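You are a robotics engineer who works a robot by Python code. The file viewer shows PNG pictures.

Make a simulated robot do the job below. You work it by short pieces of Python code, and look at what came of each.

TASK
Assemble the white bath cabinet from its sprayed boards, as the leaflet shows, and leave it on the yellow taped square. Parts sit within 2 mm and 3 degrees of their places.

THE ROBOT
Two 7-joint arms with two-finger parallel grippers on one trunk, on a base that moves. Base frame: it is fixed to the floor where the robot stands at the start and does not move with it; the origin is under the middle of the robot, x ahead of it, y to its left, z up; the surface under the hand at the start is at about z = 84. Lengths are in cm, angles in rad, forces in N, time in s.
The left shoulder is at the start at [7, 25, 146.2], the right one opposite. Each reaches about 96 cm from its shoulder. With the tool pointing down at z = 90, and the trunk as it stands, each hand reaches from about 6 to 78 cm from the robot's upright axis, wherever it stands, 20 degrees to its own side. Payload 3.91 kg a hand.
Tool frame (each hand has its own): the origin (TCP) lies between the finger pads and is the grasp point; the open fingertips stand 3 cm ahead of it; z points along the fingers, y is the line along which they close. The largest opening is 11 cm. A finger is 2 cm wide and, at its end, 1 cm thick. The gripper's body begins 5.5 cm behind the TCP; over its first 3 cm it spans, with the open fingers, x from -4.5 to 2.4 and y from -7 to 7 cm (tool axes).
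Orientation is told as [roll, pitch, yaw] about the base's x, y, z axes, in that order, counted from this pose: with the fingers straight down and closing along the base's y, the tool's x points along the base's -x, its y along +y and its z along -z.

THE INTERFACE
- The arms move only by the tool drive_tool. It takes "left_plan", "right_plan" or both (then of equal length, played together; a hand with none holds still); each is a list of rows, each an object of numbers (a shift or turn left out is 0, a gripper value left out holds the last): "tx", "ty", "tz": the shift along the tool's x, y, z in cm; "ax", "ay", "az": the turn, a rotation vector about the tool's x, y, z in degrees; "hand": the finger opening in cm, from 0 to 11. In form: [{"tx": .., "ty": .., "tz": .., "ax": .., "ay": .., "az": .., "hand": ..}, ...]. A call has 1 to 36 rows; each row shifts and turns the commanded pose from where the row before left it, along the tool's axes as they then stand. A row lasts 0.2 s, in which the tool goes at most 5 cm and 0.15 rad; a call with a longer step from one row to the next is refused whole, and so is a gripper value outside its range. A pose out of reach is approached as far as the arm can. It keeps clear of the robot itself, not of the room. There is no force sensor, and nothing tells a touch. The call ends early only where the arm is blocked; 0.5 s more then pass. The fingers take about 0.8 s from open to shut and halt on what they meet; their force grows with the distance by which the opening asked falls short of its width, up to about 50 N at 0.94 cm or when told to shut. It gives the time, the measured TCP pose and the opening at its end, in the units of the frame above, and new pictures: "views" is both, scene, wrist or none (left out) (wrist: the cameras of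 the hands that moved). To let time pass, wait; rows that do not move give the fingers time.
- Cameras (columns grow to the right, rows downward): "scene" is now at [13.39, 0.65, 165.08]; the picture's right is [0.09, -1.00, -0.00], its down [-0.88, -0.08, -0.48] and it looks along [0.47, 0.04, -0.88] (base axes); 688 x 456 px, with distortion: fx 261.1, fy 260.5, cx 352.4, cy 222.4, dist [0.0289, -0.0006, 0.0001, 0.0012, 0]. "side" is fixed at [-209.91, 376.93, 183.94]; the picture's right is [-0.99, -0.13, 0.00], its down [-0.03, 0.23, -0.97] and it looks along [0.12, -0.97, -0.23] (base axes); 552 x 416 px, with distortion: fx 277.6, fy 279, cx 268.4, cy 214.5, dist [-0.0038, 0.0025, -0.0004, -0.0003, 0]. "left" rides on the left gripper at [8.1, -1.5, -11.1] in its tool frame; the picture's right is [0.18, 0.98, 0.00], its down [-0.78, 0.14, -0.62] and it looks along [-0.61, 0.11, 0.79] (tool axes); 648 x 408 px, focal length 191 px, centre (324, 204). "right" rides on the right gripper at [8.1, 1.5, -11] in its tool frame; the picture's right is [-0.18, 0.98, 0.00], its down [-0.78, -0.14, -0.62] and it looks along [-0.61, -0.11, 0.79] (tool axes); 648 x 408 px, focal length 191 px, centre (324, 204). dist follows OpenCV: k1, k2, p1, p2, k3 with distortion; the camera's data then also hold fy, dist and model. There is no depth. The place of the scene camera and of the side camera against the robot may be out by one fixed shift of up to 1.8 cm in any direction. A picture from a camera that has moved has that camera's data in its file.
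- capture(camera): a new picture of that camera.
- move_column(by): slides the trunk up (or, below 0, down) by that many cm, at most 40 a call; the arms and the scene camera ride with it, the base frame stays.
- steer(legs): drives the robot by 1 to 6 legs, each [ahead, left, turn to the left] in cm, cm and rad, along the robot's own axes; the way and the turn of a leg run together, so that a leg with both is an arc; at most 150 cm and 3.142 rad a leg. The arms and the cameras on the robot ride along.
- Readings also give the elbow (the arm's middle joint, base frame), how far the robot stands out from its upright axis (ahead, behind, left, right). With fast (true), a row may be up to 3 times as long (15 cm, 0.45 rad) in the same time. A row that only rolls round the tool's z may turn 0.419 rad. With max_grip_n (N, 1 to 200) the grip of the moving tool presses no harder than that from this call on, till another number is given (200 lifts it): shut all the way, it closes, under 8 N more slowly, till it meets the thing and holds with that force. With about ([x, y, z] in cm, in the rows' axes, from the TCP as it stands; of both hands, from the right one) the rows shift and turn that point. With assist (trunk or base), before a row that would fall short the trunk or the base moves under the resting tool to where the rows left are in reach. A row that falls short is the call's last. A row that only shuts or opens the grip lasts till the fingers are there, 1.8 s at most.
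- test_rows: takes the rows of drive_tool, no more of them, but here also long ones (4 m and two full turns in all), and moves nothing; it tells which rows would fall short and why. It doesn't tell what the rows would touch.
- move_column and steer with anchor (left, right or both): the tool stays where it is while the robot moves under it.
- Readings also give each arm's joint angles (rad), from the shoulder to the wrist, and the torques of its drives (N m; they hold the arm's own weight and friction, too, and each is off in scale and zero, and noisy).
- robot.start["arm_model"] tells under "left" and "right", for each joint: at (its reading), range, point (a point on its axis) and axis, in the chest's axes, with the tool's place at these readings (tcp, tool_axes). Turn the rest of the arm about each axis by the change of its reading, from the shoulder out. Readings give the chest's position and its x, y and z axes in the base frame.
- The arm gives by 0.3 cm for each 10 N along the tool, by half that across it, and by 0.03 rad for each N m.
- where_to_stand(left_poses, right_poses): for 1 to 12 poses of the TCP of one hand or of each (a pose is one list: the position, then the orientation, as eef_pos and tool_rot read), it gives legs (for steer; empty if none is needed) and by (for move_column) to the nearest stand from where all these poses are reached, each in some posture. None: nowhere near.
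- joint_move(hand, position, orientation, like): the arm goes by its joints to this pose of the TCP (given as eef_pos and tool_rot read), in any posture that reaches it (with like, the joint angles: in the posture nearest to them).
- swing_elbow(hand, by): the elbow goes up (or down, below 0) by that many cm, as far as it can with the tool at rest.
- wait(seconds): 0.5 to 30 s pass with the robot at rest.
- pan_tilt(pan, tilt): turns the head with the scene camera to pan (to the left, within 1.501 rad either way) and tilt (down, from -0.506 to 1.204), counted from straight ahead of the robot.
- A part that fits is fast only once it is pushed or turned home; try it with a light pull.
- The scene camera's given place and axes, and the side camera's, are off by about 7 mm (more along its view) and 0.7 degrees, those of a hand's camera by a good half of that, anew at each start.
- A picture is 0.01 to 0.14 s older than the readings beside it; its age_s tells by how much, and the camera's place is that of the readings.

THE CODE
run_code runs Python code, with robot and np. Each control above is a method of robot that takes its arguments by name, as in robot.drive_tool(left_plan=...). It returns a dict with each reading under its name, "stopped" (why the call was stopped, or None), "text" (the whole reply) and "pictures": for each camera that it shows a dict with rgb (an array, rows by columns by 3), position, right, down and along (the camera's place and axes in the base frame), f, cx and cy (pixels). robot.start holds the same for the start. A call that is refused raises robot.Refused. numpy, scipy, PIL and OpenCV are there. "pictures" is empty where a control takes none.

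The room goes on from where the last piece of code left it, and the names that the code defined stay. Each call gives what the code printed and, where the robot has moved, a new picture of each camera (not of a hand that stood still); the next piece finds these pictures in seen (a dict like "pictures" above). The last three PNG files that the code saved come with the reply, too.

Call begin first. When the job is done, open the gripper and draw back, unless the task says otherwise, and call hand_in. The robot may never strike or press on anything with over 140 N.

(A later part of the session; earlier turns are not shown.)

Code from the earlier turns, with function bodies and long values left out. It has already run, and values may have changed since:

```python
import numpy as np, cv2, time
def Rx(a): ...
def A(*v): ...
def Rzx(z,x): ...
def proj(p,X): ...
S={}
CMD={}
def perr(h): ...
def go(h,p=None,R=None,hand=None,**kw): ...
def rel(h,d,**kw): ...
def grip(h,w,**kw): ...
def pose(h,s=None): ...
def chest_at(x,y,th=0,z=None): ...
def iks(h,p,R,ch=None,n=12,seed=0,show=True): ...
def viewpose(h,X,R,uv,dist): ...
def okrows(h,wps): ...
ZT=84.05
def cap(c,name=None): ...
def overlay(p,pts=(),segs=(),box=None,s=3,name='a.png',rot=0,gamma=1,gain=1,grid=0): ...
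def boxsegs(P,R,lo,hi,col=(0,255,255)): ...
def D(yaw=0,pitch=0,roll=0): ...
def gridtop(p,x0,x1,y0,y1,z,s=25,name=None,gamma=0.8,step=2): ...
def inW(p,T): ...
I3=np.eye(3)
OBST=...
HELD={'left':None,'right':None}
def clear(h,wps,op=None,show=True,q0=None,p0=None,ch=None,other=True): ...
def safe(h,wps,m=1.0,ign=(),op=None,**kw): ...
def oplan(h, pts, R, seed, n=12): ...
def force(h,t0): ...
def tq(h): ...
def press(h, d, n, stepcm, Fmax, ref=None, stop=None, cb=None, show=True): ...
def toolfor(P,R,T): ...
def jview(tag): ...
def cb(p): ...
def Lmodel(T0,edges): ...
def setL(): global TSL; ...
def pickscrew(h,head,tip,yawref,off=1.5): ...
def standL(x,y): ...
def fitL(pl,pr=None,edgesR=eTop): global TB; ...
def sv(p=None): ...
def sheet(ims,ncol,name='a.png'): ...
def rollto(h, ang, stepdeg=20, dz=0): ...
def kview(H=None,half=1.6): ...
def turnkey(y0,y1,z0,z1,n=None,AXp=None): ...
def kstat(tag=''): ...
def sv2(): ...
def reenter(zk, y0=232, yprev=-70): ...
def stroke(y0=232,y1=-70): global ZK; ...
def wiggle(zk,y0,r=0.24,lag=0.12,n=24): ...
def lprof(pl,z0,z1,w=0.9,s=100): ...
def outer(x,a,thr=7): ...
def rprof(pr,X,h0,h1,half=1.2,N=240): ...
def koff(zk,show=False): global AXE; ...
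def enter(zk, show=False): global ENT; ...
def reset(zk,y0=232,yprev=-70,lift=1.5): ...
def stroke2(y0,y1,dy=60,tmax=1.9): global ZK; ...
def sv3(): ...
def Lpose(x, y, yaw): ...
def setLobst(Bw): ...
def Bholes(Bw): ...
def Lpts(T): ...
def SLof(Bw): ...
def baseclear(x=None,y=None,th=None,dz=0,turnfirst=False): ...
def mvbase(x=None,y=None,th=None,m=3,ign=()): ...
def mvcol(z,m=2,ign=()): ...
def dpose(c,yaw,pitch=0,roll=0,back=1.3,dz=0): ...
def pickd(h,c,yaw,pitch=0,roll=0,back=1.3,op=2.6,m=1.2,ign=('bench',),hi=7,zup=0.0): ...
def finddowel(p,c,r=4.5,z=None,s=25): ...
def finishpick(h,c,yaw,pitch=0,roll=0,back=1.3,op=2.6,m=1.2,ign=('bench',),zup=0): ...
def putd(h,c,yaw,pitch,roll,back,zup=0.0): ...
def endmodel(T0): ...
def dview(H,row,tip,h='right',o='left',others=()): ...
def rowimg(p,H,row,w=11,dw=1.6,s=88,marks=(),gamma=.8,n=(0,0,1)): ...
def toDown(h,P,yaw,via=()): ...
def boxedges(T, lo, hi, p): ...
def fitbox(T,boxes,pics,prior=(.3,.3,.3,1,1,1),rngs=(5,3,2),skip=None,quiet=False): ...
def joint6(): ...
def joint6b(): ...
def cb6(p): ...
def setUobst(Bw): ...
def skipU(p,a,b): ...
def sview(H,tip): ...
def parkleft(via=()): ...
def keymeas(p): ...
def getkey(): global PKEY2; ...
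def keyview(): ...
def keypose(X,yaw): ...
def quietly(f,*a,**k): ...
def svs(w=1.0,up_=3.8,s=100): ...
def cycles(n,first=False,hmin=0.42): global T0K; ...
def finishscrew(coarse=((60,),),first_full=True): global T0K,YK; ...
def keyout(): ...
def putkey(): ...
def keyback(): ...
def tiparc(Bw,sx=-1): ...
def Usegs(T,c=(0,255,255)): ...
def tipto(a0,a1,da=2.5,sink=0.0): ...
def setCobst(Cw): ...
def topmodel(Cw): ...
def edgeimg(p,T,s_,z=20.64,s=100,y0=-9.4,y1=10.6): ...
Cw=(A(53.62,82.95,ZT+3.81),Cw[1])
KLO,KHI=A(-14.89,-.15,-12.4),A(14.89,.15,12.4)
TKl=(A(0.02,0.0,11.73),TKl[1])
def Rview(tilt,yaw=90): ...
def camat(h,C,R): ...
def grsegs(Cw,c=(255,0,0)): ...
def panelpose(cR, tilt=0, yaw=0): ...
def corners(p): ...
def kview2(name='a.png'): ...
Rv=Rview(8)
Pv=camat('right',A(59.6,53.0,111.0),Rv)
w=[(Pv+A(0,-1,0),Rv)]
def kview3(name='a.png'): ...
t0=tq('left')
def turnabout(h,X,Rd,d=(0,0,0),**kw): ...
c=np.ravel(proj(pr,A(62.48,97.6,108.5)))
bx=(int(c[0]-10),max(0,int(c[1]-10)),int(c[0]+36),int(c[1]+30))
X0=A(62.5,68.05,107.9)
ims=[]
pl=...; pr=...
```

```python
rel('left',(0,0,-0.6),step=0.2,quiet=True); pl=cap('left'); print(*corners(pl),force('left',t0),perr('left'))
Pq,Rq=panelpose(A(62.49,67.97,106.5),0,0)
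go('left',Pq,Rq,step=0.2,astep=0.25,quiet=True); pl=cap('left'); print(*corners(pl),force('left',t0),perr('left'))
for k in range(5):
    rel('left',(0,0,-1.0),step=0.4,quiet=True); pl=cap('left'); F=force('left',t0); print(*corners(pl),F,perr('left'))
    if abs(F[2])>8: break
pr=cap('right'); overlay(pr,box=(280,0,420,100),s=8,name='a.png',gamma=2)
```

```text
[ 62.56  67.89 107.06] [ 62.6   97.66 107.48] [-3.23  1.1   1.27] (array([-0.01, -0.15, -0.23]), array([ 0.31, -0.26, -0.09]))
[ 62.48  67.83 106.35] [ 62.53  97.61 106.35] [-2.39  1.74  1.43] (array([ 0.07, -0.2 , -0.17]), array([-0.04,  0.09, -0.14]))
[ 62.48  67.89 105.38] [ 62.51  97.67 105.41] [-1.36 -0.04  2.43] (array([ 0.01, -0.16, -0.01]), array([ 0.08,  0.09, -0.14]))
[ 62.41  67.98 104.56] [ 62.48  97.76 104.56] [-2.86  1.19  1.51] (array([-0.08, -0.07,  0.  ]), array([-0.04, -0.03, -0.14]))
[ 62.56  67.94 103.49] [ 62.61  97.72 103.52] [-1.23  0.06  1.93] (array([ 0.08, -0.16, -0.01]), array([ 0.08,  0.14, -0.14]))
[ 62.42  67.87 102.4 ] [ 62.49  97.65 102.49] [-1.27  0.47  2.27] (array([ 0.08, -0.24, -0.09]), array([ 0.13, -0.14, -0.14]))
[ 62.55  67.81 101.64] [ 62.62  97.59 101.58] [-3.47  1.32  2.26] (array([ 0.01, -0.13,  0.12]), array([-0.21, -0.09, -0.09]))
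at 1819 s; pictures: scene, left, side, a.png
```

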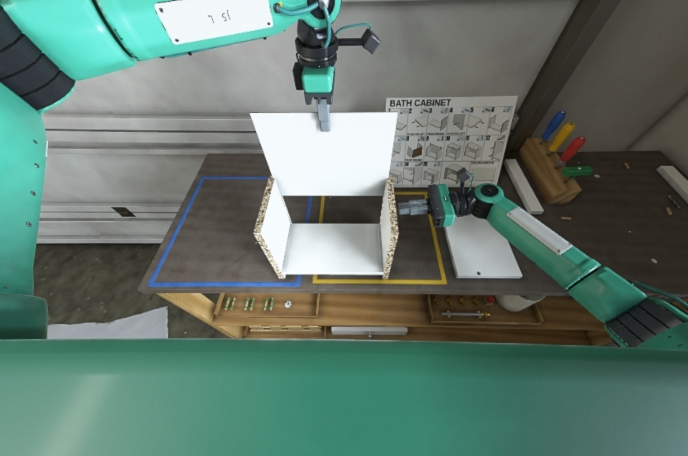

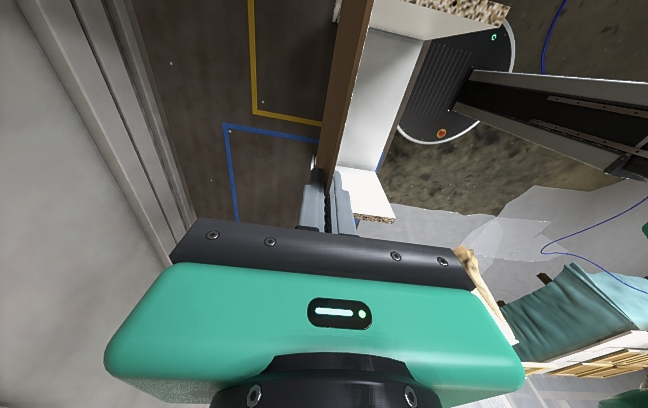

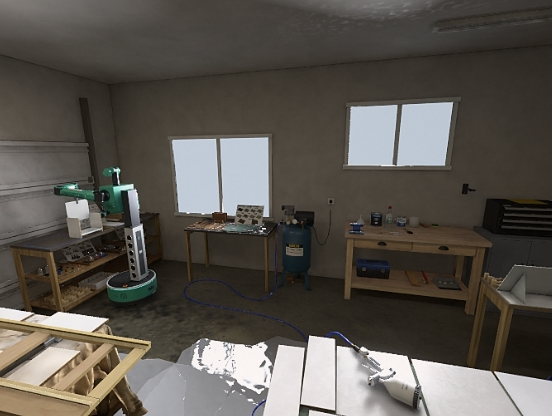

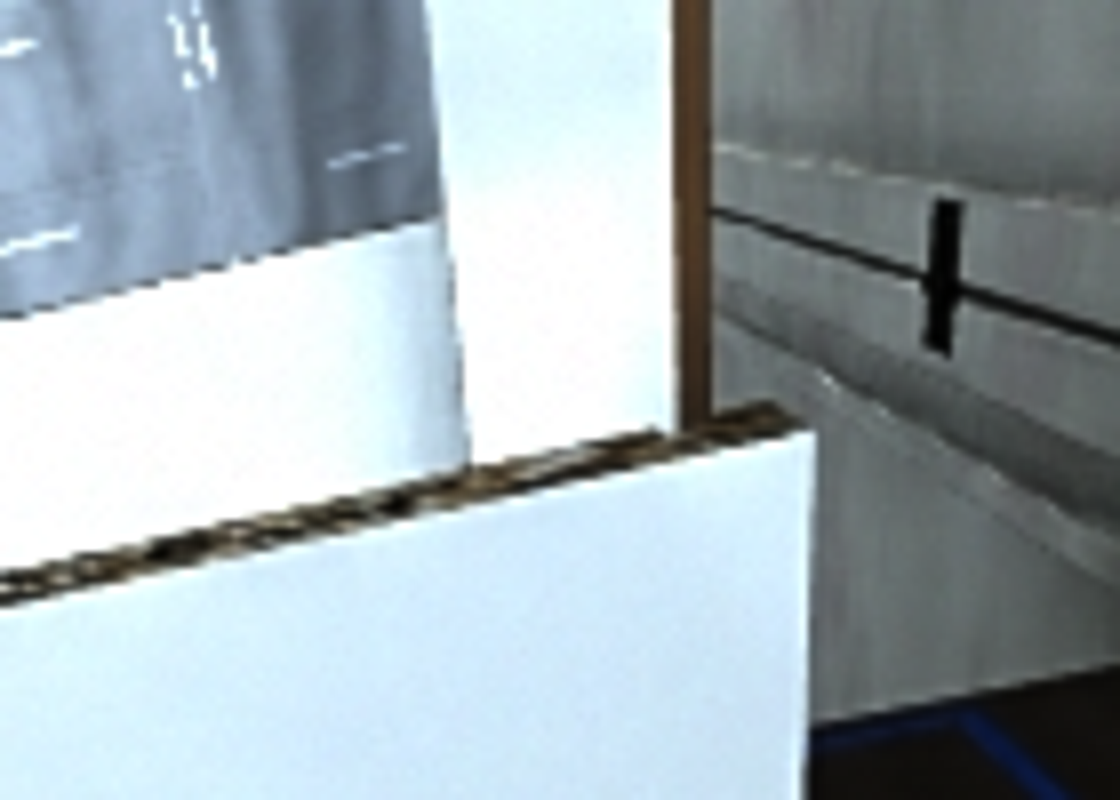

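```python
rel('left',(0,0.05,0),quiet=True)
for k in range(8):
    rel('left',(0,0,-2.0),step=0.7,quiet=True); pl=cap('left'); F=force('left',t0); print(*corners(pl),F,perr('left')[0])
    if F[2]<-6: break
print(corners(pl)[0][2]-ZT)
```

```text
[62.5  67.82 99.6 ] [62.53 97.6  99.52] [-1.43 -0.01  1.8 ] [ 0.04 -0.21  0.05]
[62.46 67.82 97.51] [62.51 97.6  97.45] [-5.55  2.47  3.79] [ 0.04 -0.17  0.04]
[62.48 67.77 95.48] [62.53 97.55 95.35] [-6.89  3.82  3.43] [ 0.1  -0.23 -0.08]
[62.5  67.77 93.51] [62.52 97.55 93.47] [-4.21  0.15  3.19] [ 0.04 -0.39 -0.01]
[62.45 67.84 91.63] [62.47 97.62 91.49] [-5.44  5.41  2.17] [ 0.03 -0.07  0.06]
[62.47 67.83 89.47] [62.5  97.61 89.37] [-6.33  4.11  4.37] [-0.03 -0.18  0.03]
[62.44 67.83 87.59] [62.45 97.61 87.48] [-7.35  6.76  4.91] [-0.12 -0.1   0.07]
[62.34 67.88 85.61] [62.39 97.66 85.54] [-8.84  7.55  5.65] [-0.18 -0.16  0.16]
1.563272133208784
at 1828 s; pictures: scene, left, side
```

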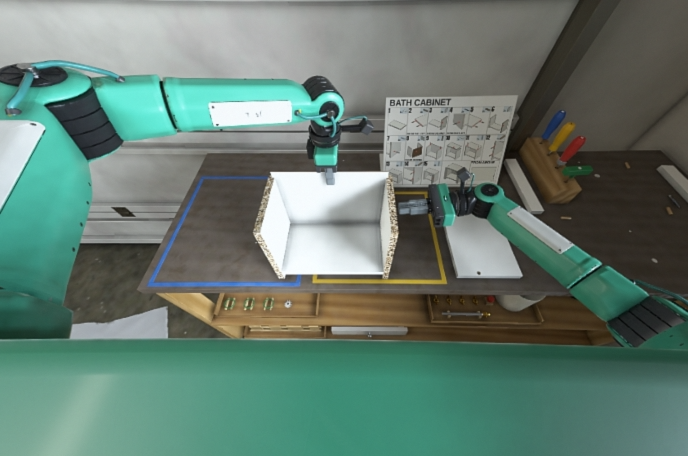

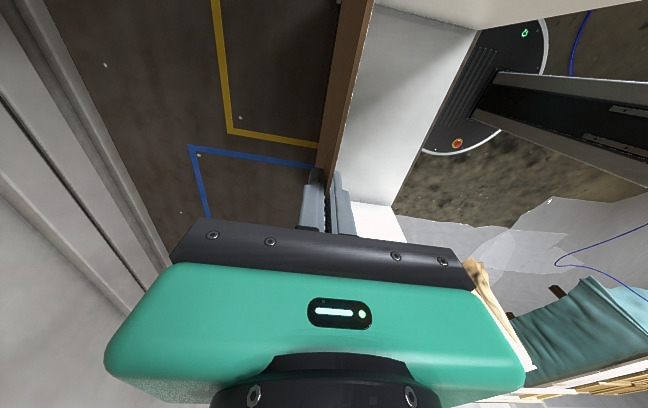

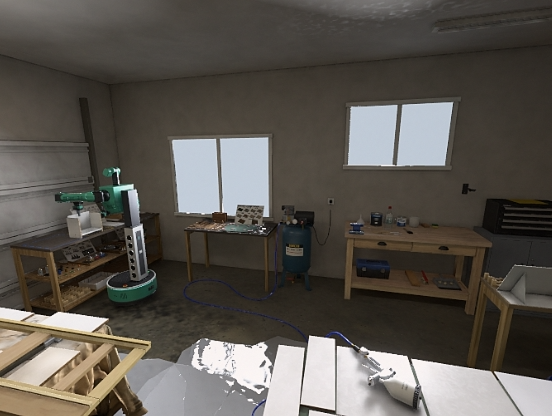

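```python
log=press('left',(0,0,-1),10,0.3,16)
pl=cap('left'); pr=cap('right'); print(*corners(pl),perr('left'))
overlay(pr,box=(280,0,420,100),s=8,name='a.png',gamma=2)
```

```text
press (travel,lag,N) [(0.31, -0.01, 1), (0.67, -0.07, 0), (0.94, -0.04, 1), (1.3, -0.1, 2), (1.58, -0.08, 2), (1.58, 0.22, 8), (1.58, 0.52, 19)]
[62.51 67.92 84.01] [62.48 97.7  83.97] (array([-0.06, -0.13,  0.62]), array([-0.15, -0.2 ,  0.03]))
at 1833 s; pictures: scene, left, side, a.png
```

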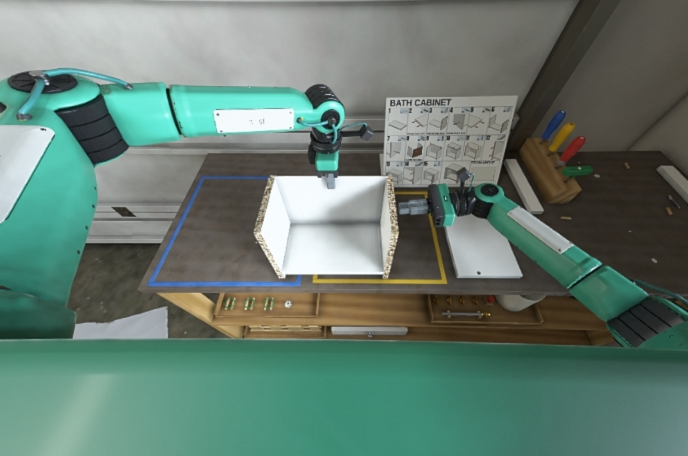

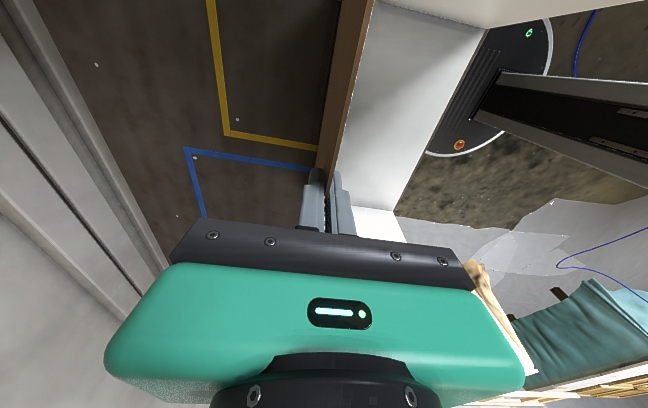

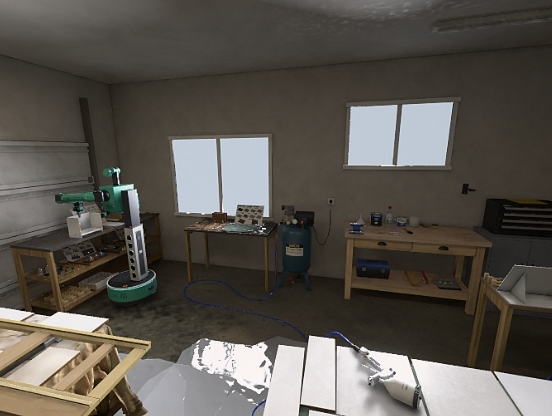

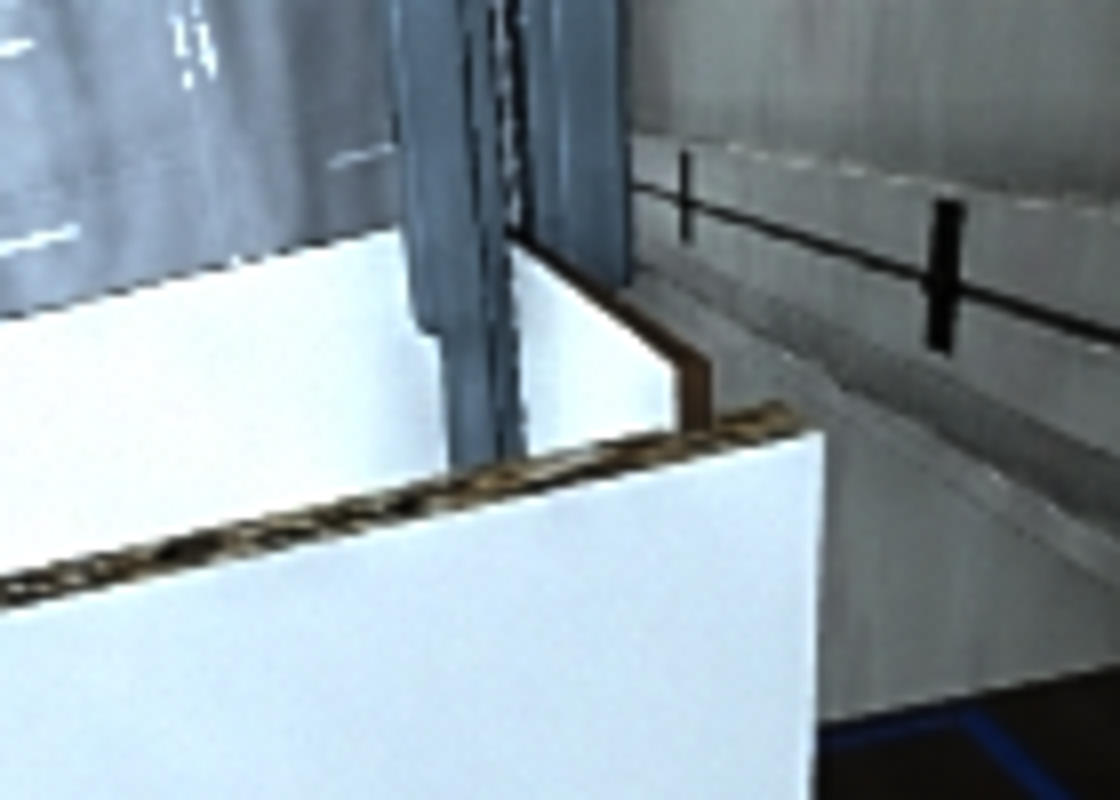

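```python
ims=[overlay(pr,box=(345,25,395,70),s=10,name=None,gamma=2)]
rel('left',(0,0,0.55),step=0.2,quiet=True); t1=tq('left')
for k in range(3):
    rel('left',(0,0,0.22),step=0.2,quiet=True); pl=cap('left'); pr=cap('right'); print(*corners(pl),force('left',t1),perr('left')[0])
    ims.append(overlay(pr,box=(345,25,395,70),s=10,name=None,gamma=2))
sheet(ims,4,'a.png')
```

```text
[62.39 67.83 84.12] [62.41 97.61 84.02] [ 2.64 -1.22  3.31] [-0.02 -0.11 -0.08]
[62.48 67.8  84.39] [62.51 97.57 84.31] [ 1.57 -1.01  2.94] [ 0.02 -0.24 -0.08]
[62.51 67.87 84.61] [62.51 97.65 84.57] [ 1.43 -1.88  2.72] [-0.03 -0.2  -0.03]
sheet scaled 0.995
at 1837 s; pictures: scene, left, side, a.png
```

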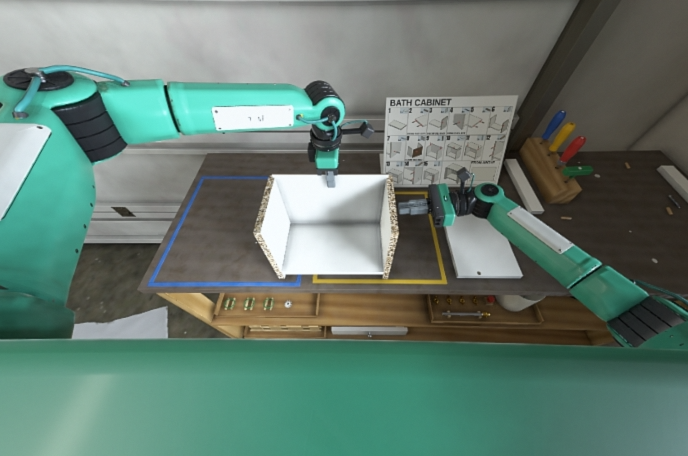

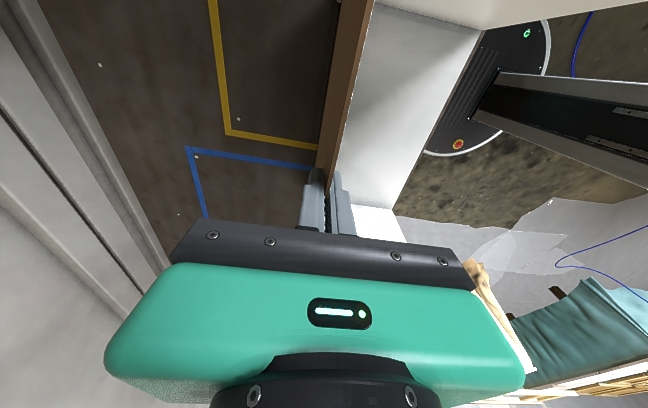

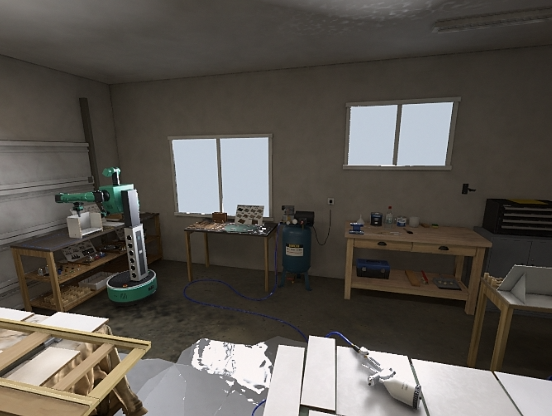

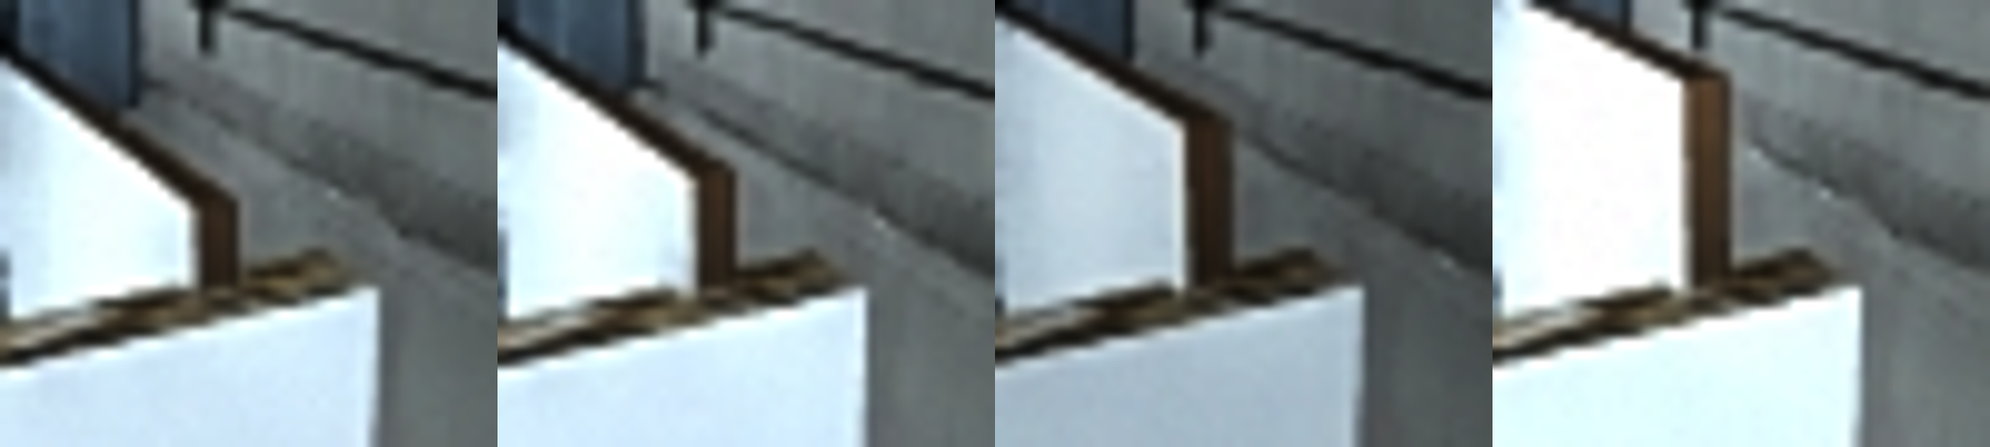

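```python
log=press('left',(0,0,-1),10,0.3,32)
pl=cap('left'); pr=cap('right'); print(*corners(pl),perr('left'))
ims=[overlay(pr,box=(345,25,395,70),s=10,name=None,gamma=2)]
rel('left',(0,0,log[-1][1]),step=0.3,quiet=True); t1=tq('left')
rel('left',(0,0,0.35),step=0.2,quiet=True); pl=cap('left'); pr=cap('right'); print(*corners(pl),force('left',t1),perr('left')[0])
ims.append(overlay(pr,box=(345,25,395,70),s=10,name=None,gamma=2))
log=press('left',(0,0,-1),5,0.2,5)
pr=cap('right'); ims.append(overlay(pr,box=(345,25,395,70),s=10,name=None,gamma=2))
sheet(ims,4,'a.png')
```

```text
press (travel,lag,N) [(0.3, 0.0, 1), (0.61, -0.01, 0), (0.64, 0.26, 8), (0.65, 0.55, 17), (0.65, 0.85, 24), (0.66, 1.14, 27), (0.58, 1.52, 36)]
[62.52 67.87 84.05] [62.58 97.65 83.97] (array([-0.  , -0.13,  1.55]), array([-0.15, -0.14, -0.14]))
[62.41 67.95 84.24] [62.45 97.73 84.24] [-2.63  1.6   2.31] [-0.08 -0.12 -0.09]
press (travel,lag,N) [(0.15, 0.05, 1), (0.21, 0.19, 3), (0.21, 0.39, 7)]
at 1845 s; pictures: scene, left, side, a.png
```

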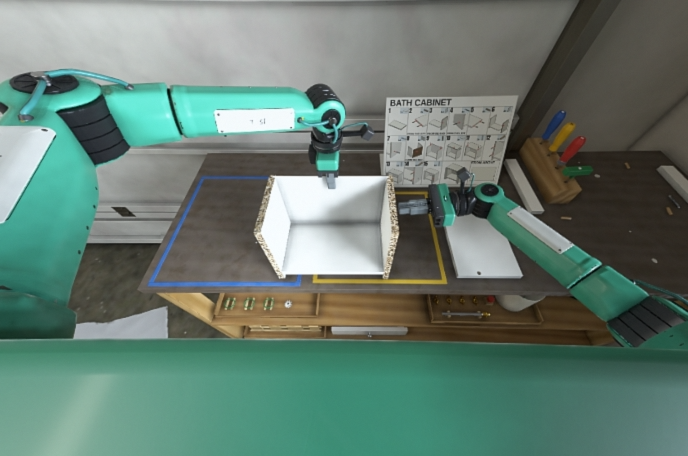

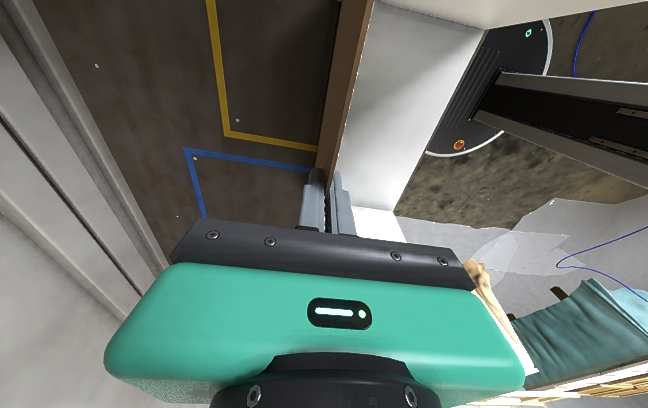

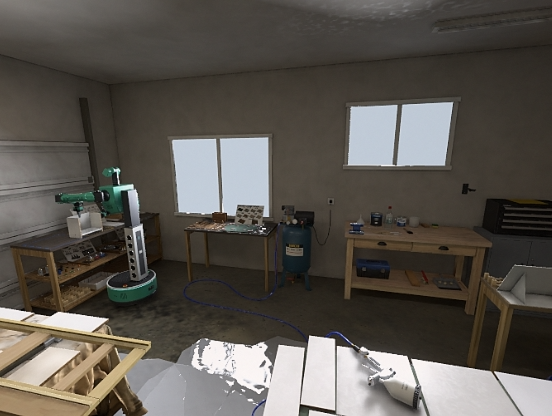

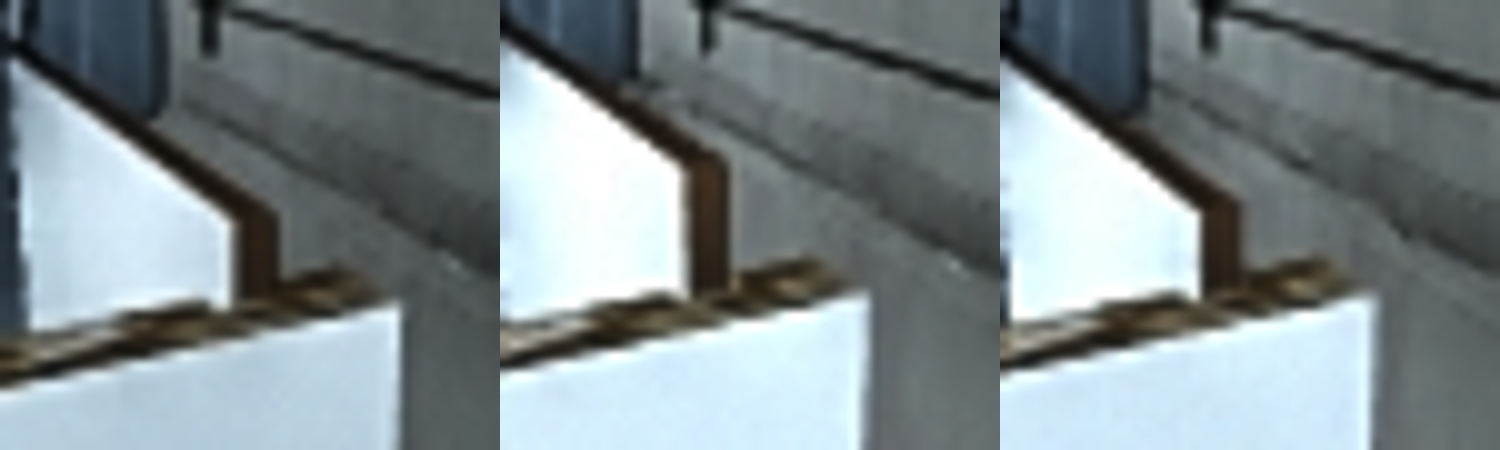

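```python
rel('left',(0,0,0.33),step=0.2,quiet=True); grip('left',3.0); HELD['left']=None
rel('left',(0,0,8),step=1.5,quiet=True)
_setCobst0=setCobst
def setCobst(Cw,top_=False):
    _setCobst0(Cw); OBST['BK']=(Cw[0],Cw[1],A(-14.9,8.67,-3.81),A(14.9,9.05,21.2))
    if top_: OBST['TOP']=(Cw[0],Cw[1],A(-16,-8.4,20.64),A(16,9.6,22.24))
setCobst(Cw)
# left camera over the left side's top edge
w=[(A(56,99.5,116.5),D(90))]; clear('left',w); safe('left',w,m=1.5,step=2.5); pa=cap('left','c8a')
Rv=Rview(50); Pv=viewpose('right',A(56,67.75,108.45),Rv,(324,90),17); 
w=[(CMD['right'][0]+A(0,-4,2),CMD['right'][1]),(Pv,Rv)]; clear('right',w); safe('right',w,m=1.5,step=2.5); pb=cap('right','c8b')
sheet([edgeimg(pa,Cw,-1,s=80),edgeimg(pb,Cw,1,s=80)],1,'a.png')
```

```text
left opening 2.95
clear {'SL': 5.0, 'BK': 4.2} ikerr 0.00 marg 0.54 q [ 1.72  0.88 -1.76  1.9  -1.5   1.47 -0.56]
left pos [ 56.37  99.22 116.56] err [ 0.37 -0.28  0.06] aerr [-0.17  0.17 -0.08] open 2.95 q [ 1.72  0.88 -1.76  1.9  -1.51  1.46 -0.55] elb [ 35. 130. 139.]
clear {'SR': 4.1, 'BK': 5.9} ikerr 0.00 marg 0.53 q [ 0.95  0.89 -1.09  1.87  1.68 -1.13  2.35]
right pos [ 55.01  59.53 108.93] err [ 0.15  0.17 -0.14] aerr [-0.24 -0.04  0.03] open 0.53 q [ 0.94  0.89 -1.08  1.89  1.67 -1.13  2.36] elb [ 29.  20. 121.]
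at 1852 s; pictures: scene, right, left, side, a.png
```

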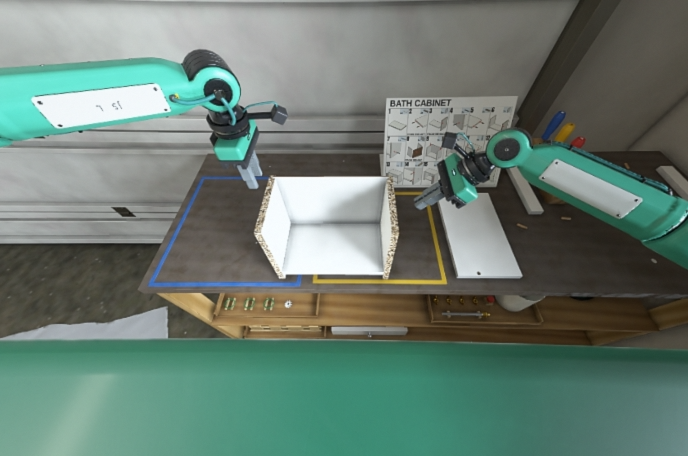

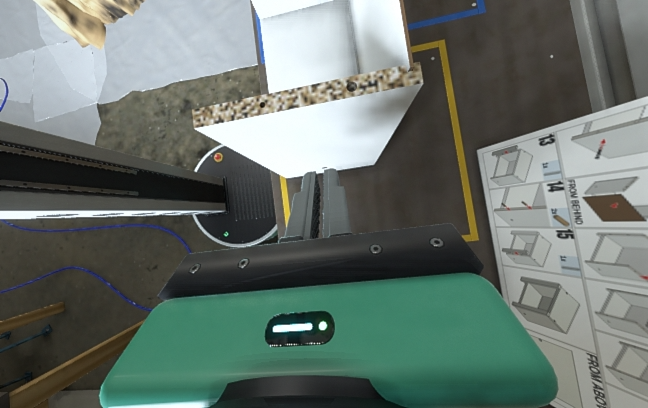

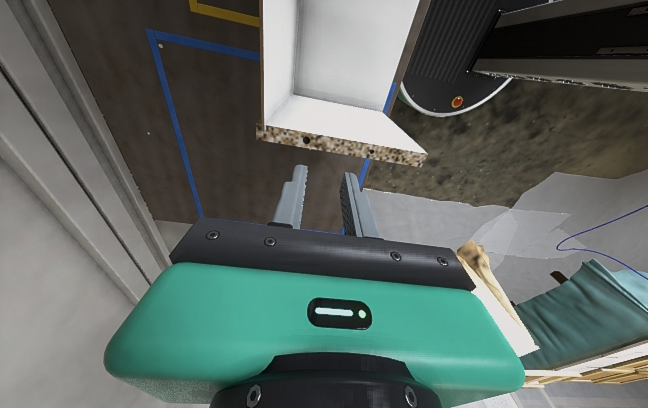

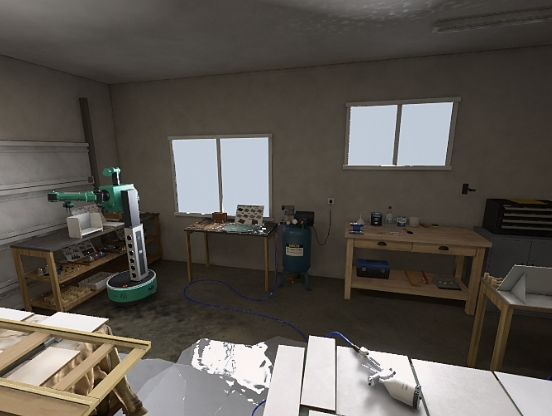

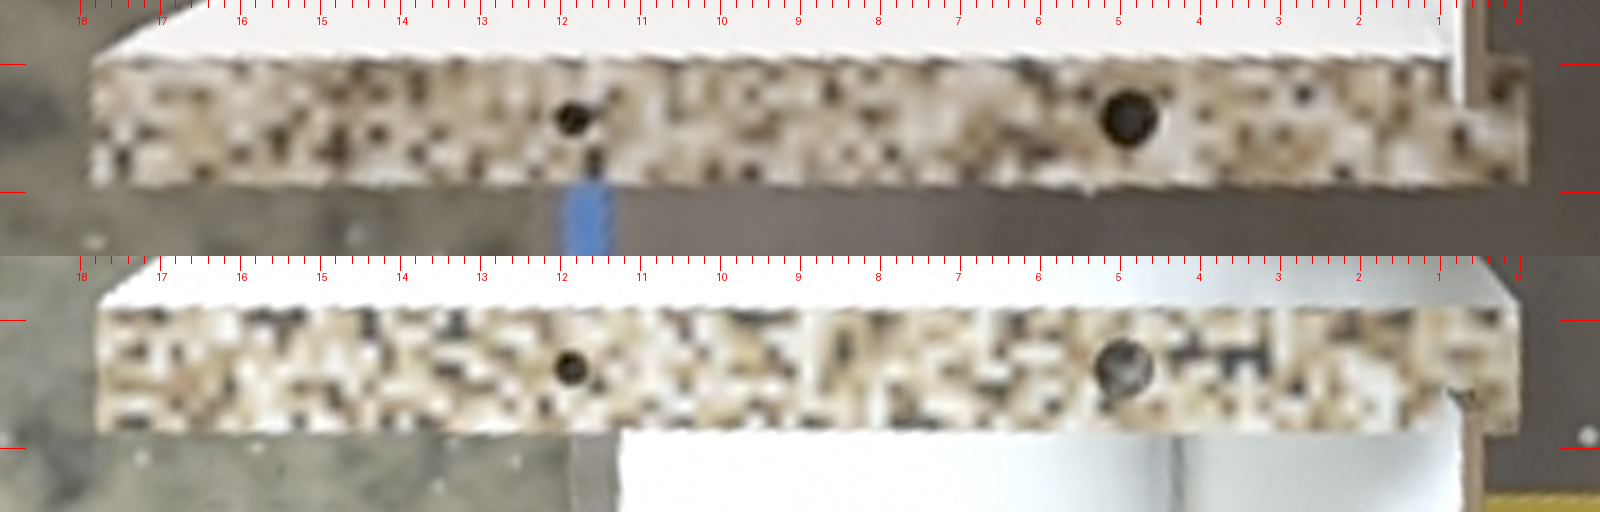

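```python
safe('left',[(A(50,101,129),D(90))],m=2,step=4)
w=[(A(54,52,112),Rview(60)),(A(56,42,110),D(90))]; clear('right',w); safe('right',w,m=2,step=3)
mvbase(5,55,0); mvcol(131)
w=[(A(65,19,97),D(90))]; clear('right',w); safe('right',w,m=2,step=3,hand=None) if False else safe('right',w,m=2,step=3)
grip('right',5)
p=cap('right'); gridtop(p,58,76,0,26,ZT+0.4,s=40,name='a.png')
for c in [(64,21),(67.6,6.4)]: print(finddowel(p,c))
```

```text
left pos [ 50.18 100.87 128.83] err [ 0.18 -0.13 -0.17] aerr [-0.23 -0.23 -0.02] open 2.95 q [ 1.92  0.99 -1.65  2.05 -1.31  1.66 -0.49] elb [ 31. 132. 144.]
clear {} ikerr 0.00 marg 0.25 q [ 1.14  1.01 -1.2   1.85  1.35 -1.63 -0.79]
right pos [ 55.99  42.02 110.11] err [-0.01  0.02  0.11] aerr [-0.06 -0.06 -0.08] open 0.53 q [ 1.13  1.01 -1.19  1.87  1.35 -1.64 -0.78] elb [ 28.  17. 127.]
baseW [ 5.19 55.05 -0.21]
chest z 131.06
clear {} ikerr 0.00 marg 0.40 q [ 1.06  0.93 -1.23  1.61  1.27 -1.5  -0.94]
right pos [64.9  19.01 97.03] err [-0.1   0.01  0.03] aerr [-0.06 -0.06 -0.08] open 0.53 q [ 1.05  0.95 -1.22  1.63  1.26 -1.5  -0.93] elb [ 34.  -1. 119.]
right opening 4.98
(array([64.3 , 21.82]), np.float64(58.72887357157401), np.float64(3.162719611231149))
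(array([67.62,  7.12]), np.float64(85.72110196382587), np.float64(1.6932240535118304))
at 1865 s; pictures: scene, right, left, side, a.png
```

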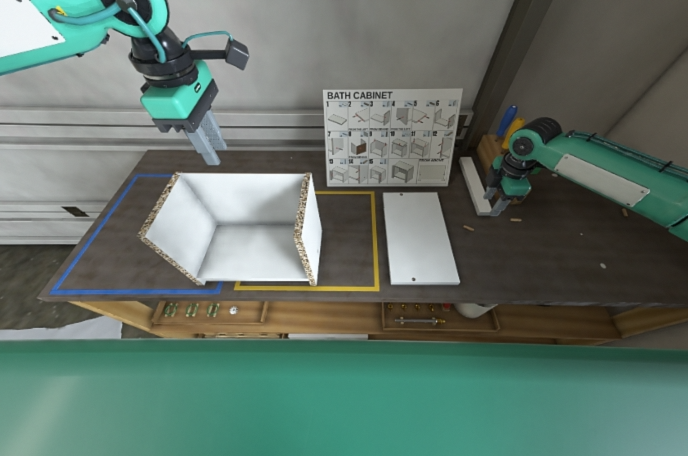

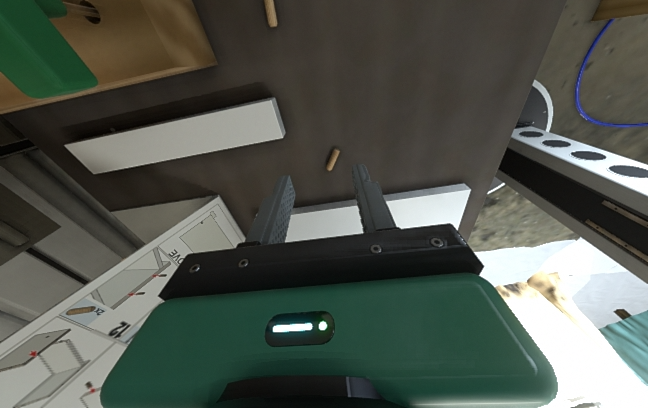

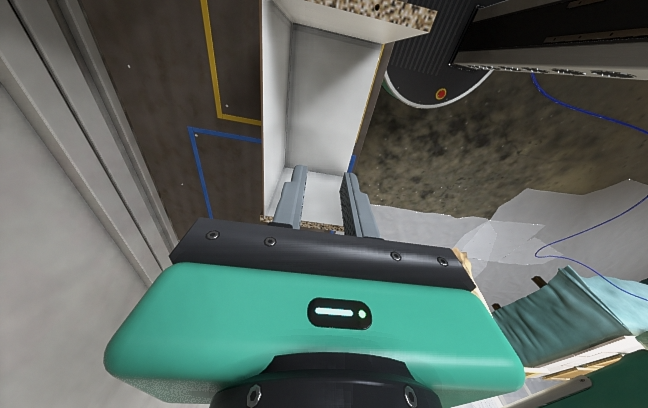

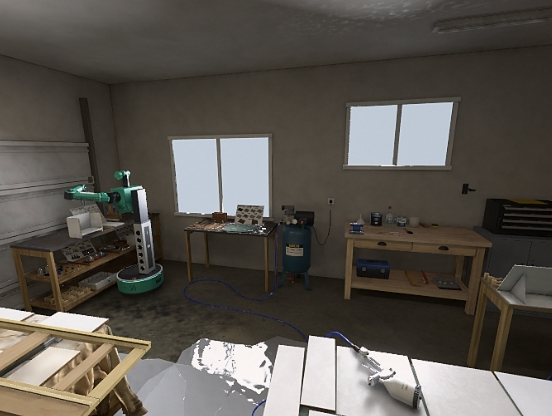

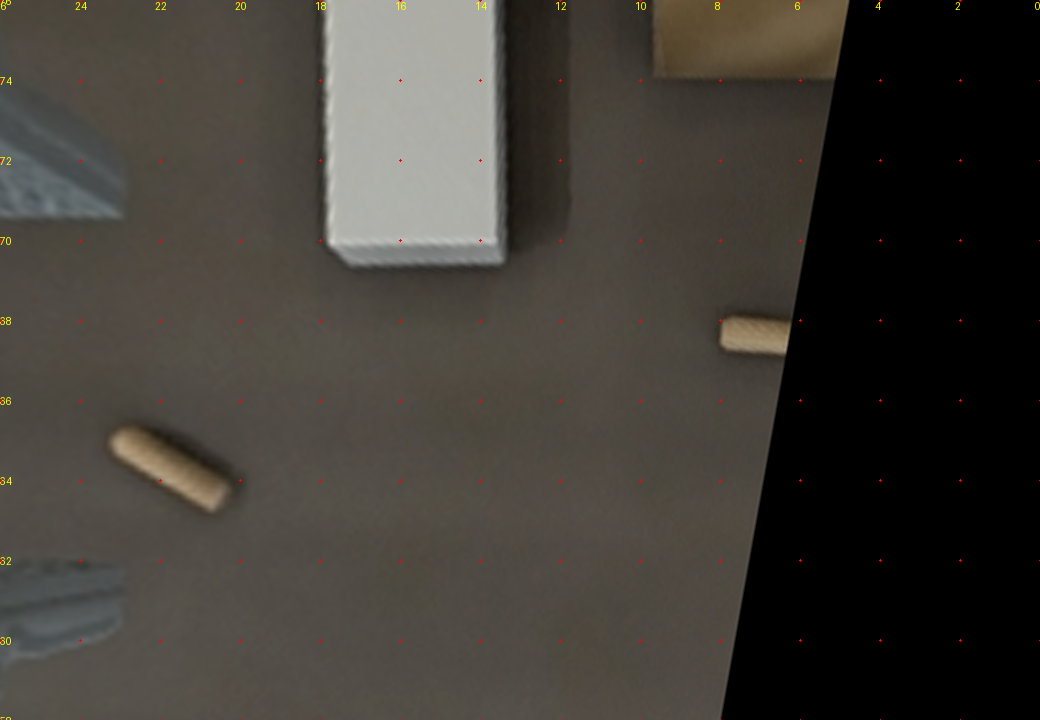

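```python
OBST['st1']=(np.zeros(3),I3,A(69.3,13.3,84),A(95.6,17.7,86.1))
OBST['st2']=(np.zeros(3),I3,A(64.5,-41,84),A(92,-35,86.1))
r_=pickd('right',(64.3,21.82),58.7,zup=-0.05)
print(pickd.tip, S['right_opening']); TIP=np.array(pickd.tip)
try: sheet(pickd.ims,len(pickd.ims),'a.png')
except Exception as e: print(e)
```

```text
dowel [64.22 21.8 ] 58.1 len 3.15
dowel [64.33 21.98] 58.3 len 3.18
right fine [63.72 20.8  87.88] e [ 0.08 -0.07 -0.1 ] [-0.03 -0.3   0.32]
at [-0.02  0.07  0.02]
right opening 0.61
held 0.61
tip [-2.74  0.    2.55] dir [-1.  0.  0.]
[-2.74  0.    2.55] 0.61
at 1872 s; pictures: scene, right, side, a.png
```

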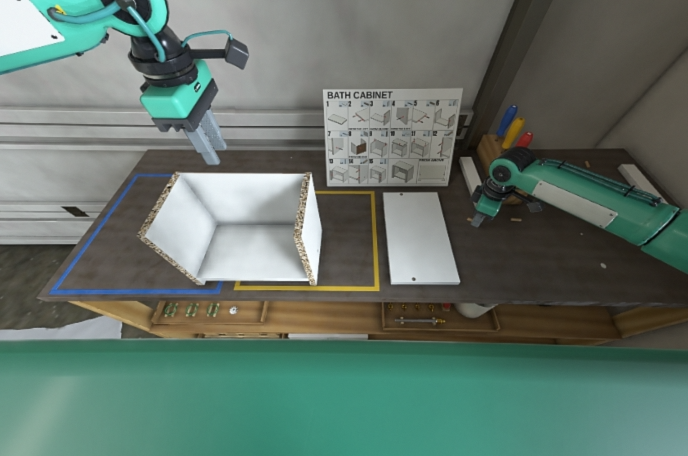

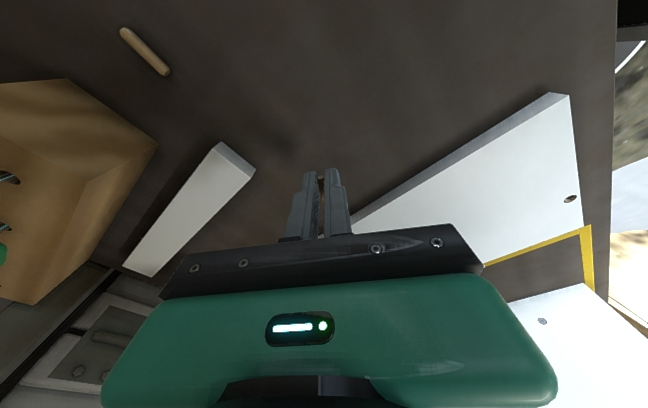

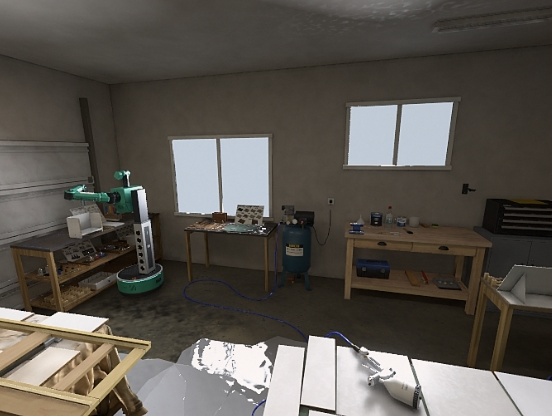

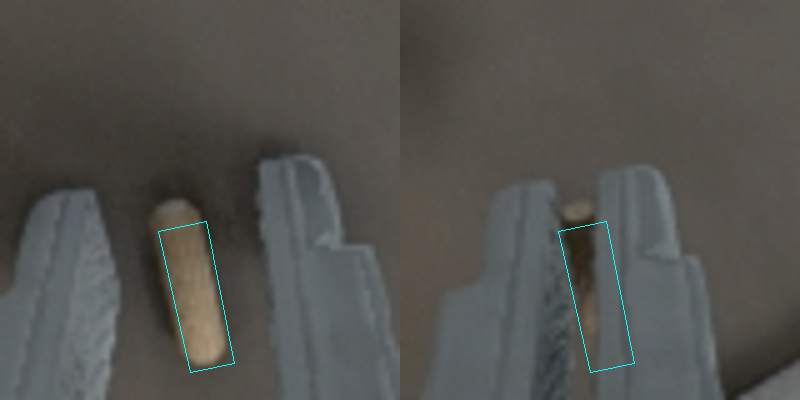

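```python
HL=A(58.3,98.1,108.33); HR=A(58.25,67.9,108.33)
RdL=Rview(0,62)
def dpos(H,R,tip,up): return np.array(H)+A(0,0,up)-R@np.array(tip)
RcL=Rview(18,-8); PcL=camat('left',A(44.5,107.5,113),RcL); print(PcL)
for bx,by,cz in [(3,100,135),(0,95,135),(-5,100,132),(-5,92,132)]:
    print(bx,by,cz); c=chest_at(bx,by,0,cz)
    iks('right',dpos(HL,RdL,TIP,0),RdL,ch=c,n=6); print(' left'); iks('left',PcL,RcL,ch=c,n=6)
```

```text
[ 52.27 104.89 101.87]
3 100 135
[ 0.6   0.78 -1.06  1.99  1.94 -0.07  2.09] marg 0.52 elb [ 27.61  48.25 111.1 ]
[ 0.3   0.56 -0.64  1.99 -1.62  0.4  -0.82] marg 0.52 elb [ 21.64  54.61 102.66]
[ 0.64  0.79 -1.12  1.99 -0.74  0.03 -1.49] marg 0.52 elb [ 28.34  47.79 112.2 ]
[ 0.11  0.22 -0.28  1.99  1.36 -0.81  2.23] marg 0.52 elb [16.44 66.78 96.42]
 left
[ 0.06  0.31 -0.84  2.14  2.48  1.04  0.91] marg 0.38 elb [ 13.54 135.98  96.7 ]
[-0.38 -0.37 -0.31  2.14 -0.3  -0.58  2.97] marg 0.03 elb [ -1.75 109.94  99.85]
[ 0.39  0.5  -1.21  2.14 -0.61 -1.28 -1.89] marg 0.38 elb [ 24.47 142.69 102.19]
0 95 135
[ 0.8   0.68 -1.27  1.88  2.02  0.05  2.08] marg 0.63 elb [ 30.67  46.47 113.04]
[ 0.43  0.48 -0.76  1.88 -1.75  0.35 -0.7 ] marg 0.63 elb [ 23.35  52.81 102.85]
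[ 0.77  0.67 -1.23  1.88 -0.72 -0.03 -1.48] marg 0.63 elb [ 30.22  46.68 112.34]
[ 0.21  0.14 -0.36  1.88  1.27 -0.77  2.25] marg 0.54 elb [17.01 65.2  96.61]
 left
[ 0.52  0.66 -1.27  2.13 -0.52 -1.22 -1.77] marg 0.38 elb [ 23.78 142.91 106.83]
[ 0.18  0.5  -0.88  2.13  2.6   1.04  1.05] marg 0.26 elb [ 14.73 137.86 100.06]
[-0.29 -0.37 -0.15  2.13 -0.06 -0.64  2.78] marg 0.03 elb [ -1.52 105.24  98.82]
-5 100 132
[ 0.65  0.64 -0.9   1.8   1.88 -0.27  2.17] marg 0.71 elb [ 22.97  52.27 106.7 ]
[ 0.53  0.54 -0.71  1.8  -1.46  0.42 -0.87] marg 0.71 elb [ 20.89  55.42 102.74]
[ 0.83  0.73 -1.15  1.8  -0.62  0.13 -1.49] marg 0.71 elb [ 25.45  49.8  111.72]
[ 0.34  0.22 -0.31  1.8   1.41 -0.81  2.25] marg 0.63 elb [16.76 66.72 95.8 ]
 left
[ 0.23  0.26 -0.77  2.03  2.66  1.04  0.82] marg 0.20 elb [ 12.25 133.96  94.41]
[ 0.67  0.52 -1.29  2.03 -0.4  -1.27 -1.81] marg 0.49 elb [ 24.74 143.05 104.51]
-5 92 132
[ 0.96  0.59 -1.34  1.76  2.07  0.05  2.13] marg 0.75 elb [ 30.53  46.54 112.94]
[ 0.63  0.43 -0.87  1.76 -1.76  0.31 -0.59] marg 0.75 elb [ 24.71  51.56 102.99]
[ 0.94  0.58 -1.3   1.76 -0.62 -0.03 -1.48] marg 0.75 elb [ 30.14  46.72 112.17]
[ 0.36  0.08 -0.39  1.76  1.23 -0.77  2.31] marg 0.48 elb [17.87 64.63 95.4 ]
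 left
[ 0.71  0.74 -1.32  2.11 -0.37 -1.17 -1.71] marg 0.41 elb [ 22.49 142.49 108.97]
[ 0.38  0.62 -0.93  2.11  2.77  1.06  1.12] marg 0.09 elb [ 15.77 138.81 101.43]
[-0.11 -0.37 -0.04  2.11  0.01 -0.78  2.74] marg 0.03 elb [  0.   102.43  94.82]
at 1872 s; pictures: none, as the robot has not moved
```

```python
RdL=Rview(0,65)
safe('right',[(A(60,22,104),CMD['right'][1])],m=1.5,step=3,ign=('bench',))
w=oplan('right',[A(58,24,118)],RdL,A(0.7,0.7,-0.9,1.6,1.9,-0.9,2.1),n=10); clear('right',w); safe('right',w,m=2,step=3,astep=8)
mvbase(-5,101,0)
print(pose('right')[0],pose('left')[0])
w=[(dpos(HL,RdL,TIP,5)+A(-3,-8,0),RdL),(dpos(HL,RdL,TIP,2.5),RdL)]; clear('right',w)
wl=oplan('left',[A(42,122,112),A(44,110,103)],RcL,A(0.67,0.52,-1.29,2.03,-0.4,-1.27,-1.81),n=14); clear('left',wl); print(okrows('left',wl))
```

```text
right pos [ 60.11  22.07 103.82] err [ 0.11  0.07 -0.18] aerr [0.01 0.13 0.27] open 0.61 q [ 1.07  1.   -1.13  1.87  1.32 -1.65 -0.23] elb [ 32.  -3. 121.]
clear {} ikerr 0.00 marg 0.03 q [ 0.2   1.26 -0.35  1.94  2.83 -0.68  1.55]
right pos [ 57.93  24.06 118.  ] err [-0.07  0.06  0.  ] aerr [-0.1   0.03  0.37] open 0.61 q [ 0.2   1.31 -0.36  1.97  2.89 -0.67  1.51] elb [ 16.  -8. 120.]
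baseW [ -4.74 100.31  -1.12]
[ 47.44  68.24 117.98] [ 44.85 124.97 123.74]
clear {'SL': 4.1, 'SR': -0.2, 'BK': 2.2} ikerr 0.00 marg 0.08 q [ 0.89  0.71 -1.13  1.81  2.29 -0.21  1.94]
clear {} ikerr 0.00 marg 0.03 q [-0.24 -0.06 -0.37  2.32 -0.35 -0.87 -2.97]
(True, 'every row is in reach')
at 1884 s; pictures: scene, right, left, side
```

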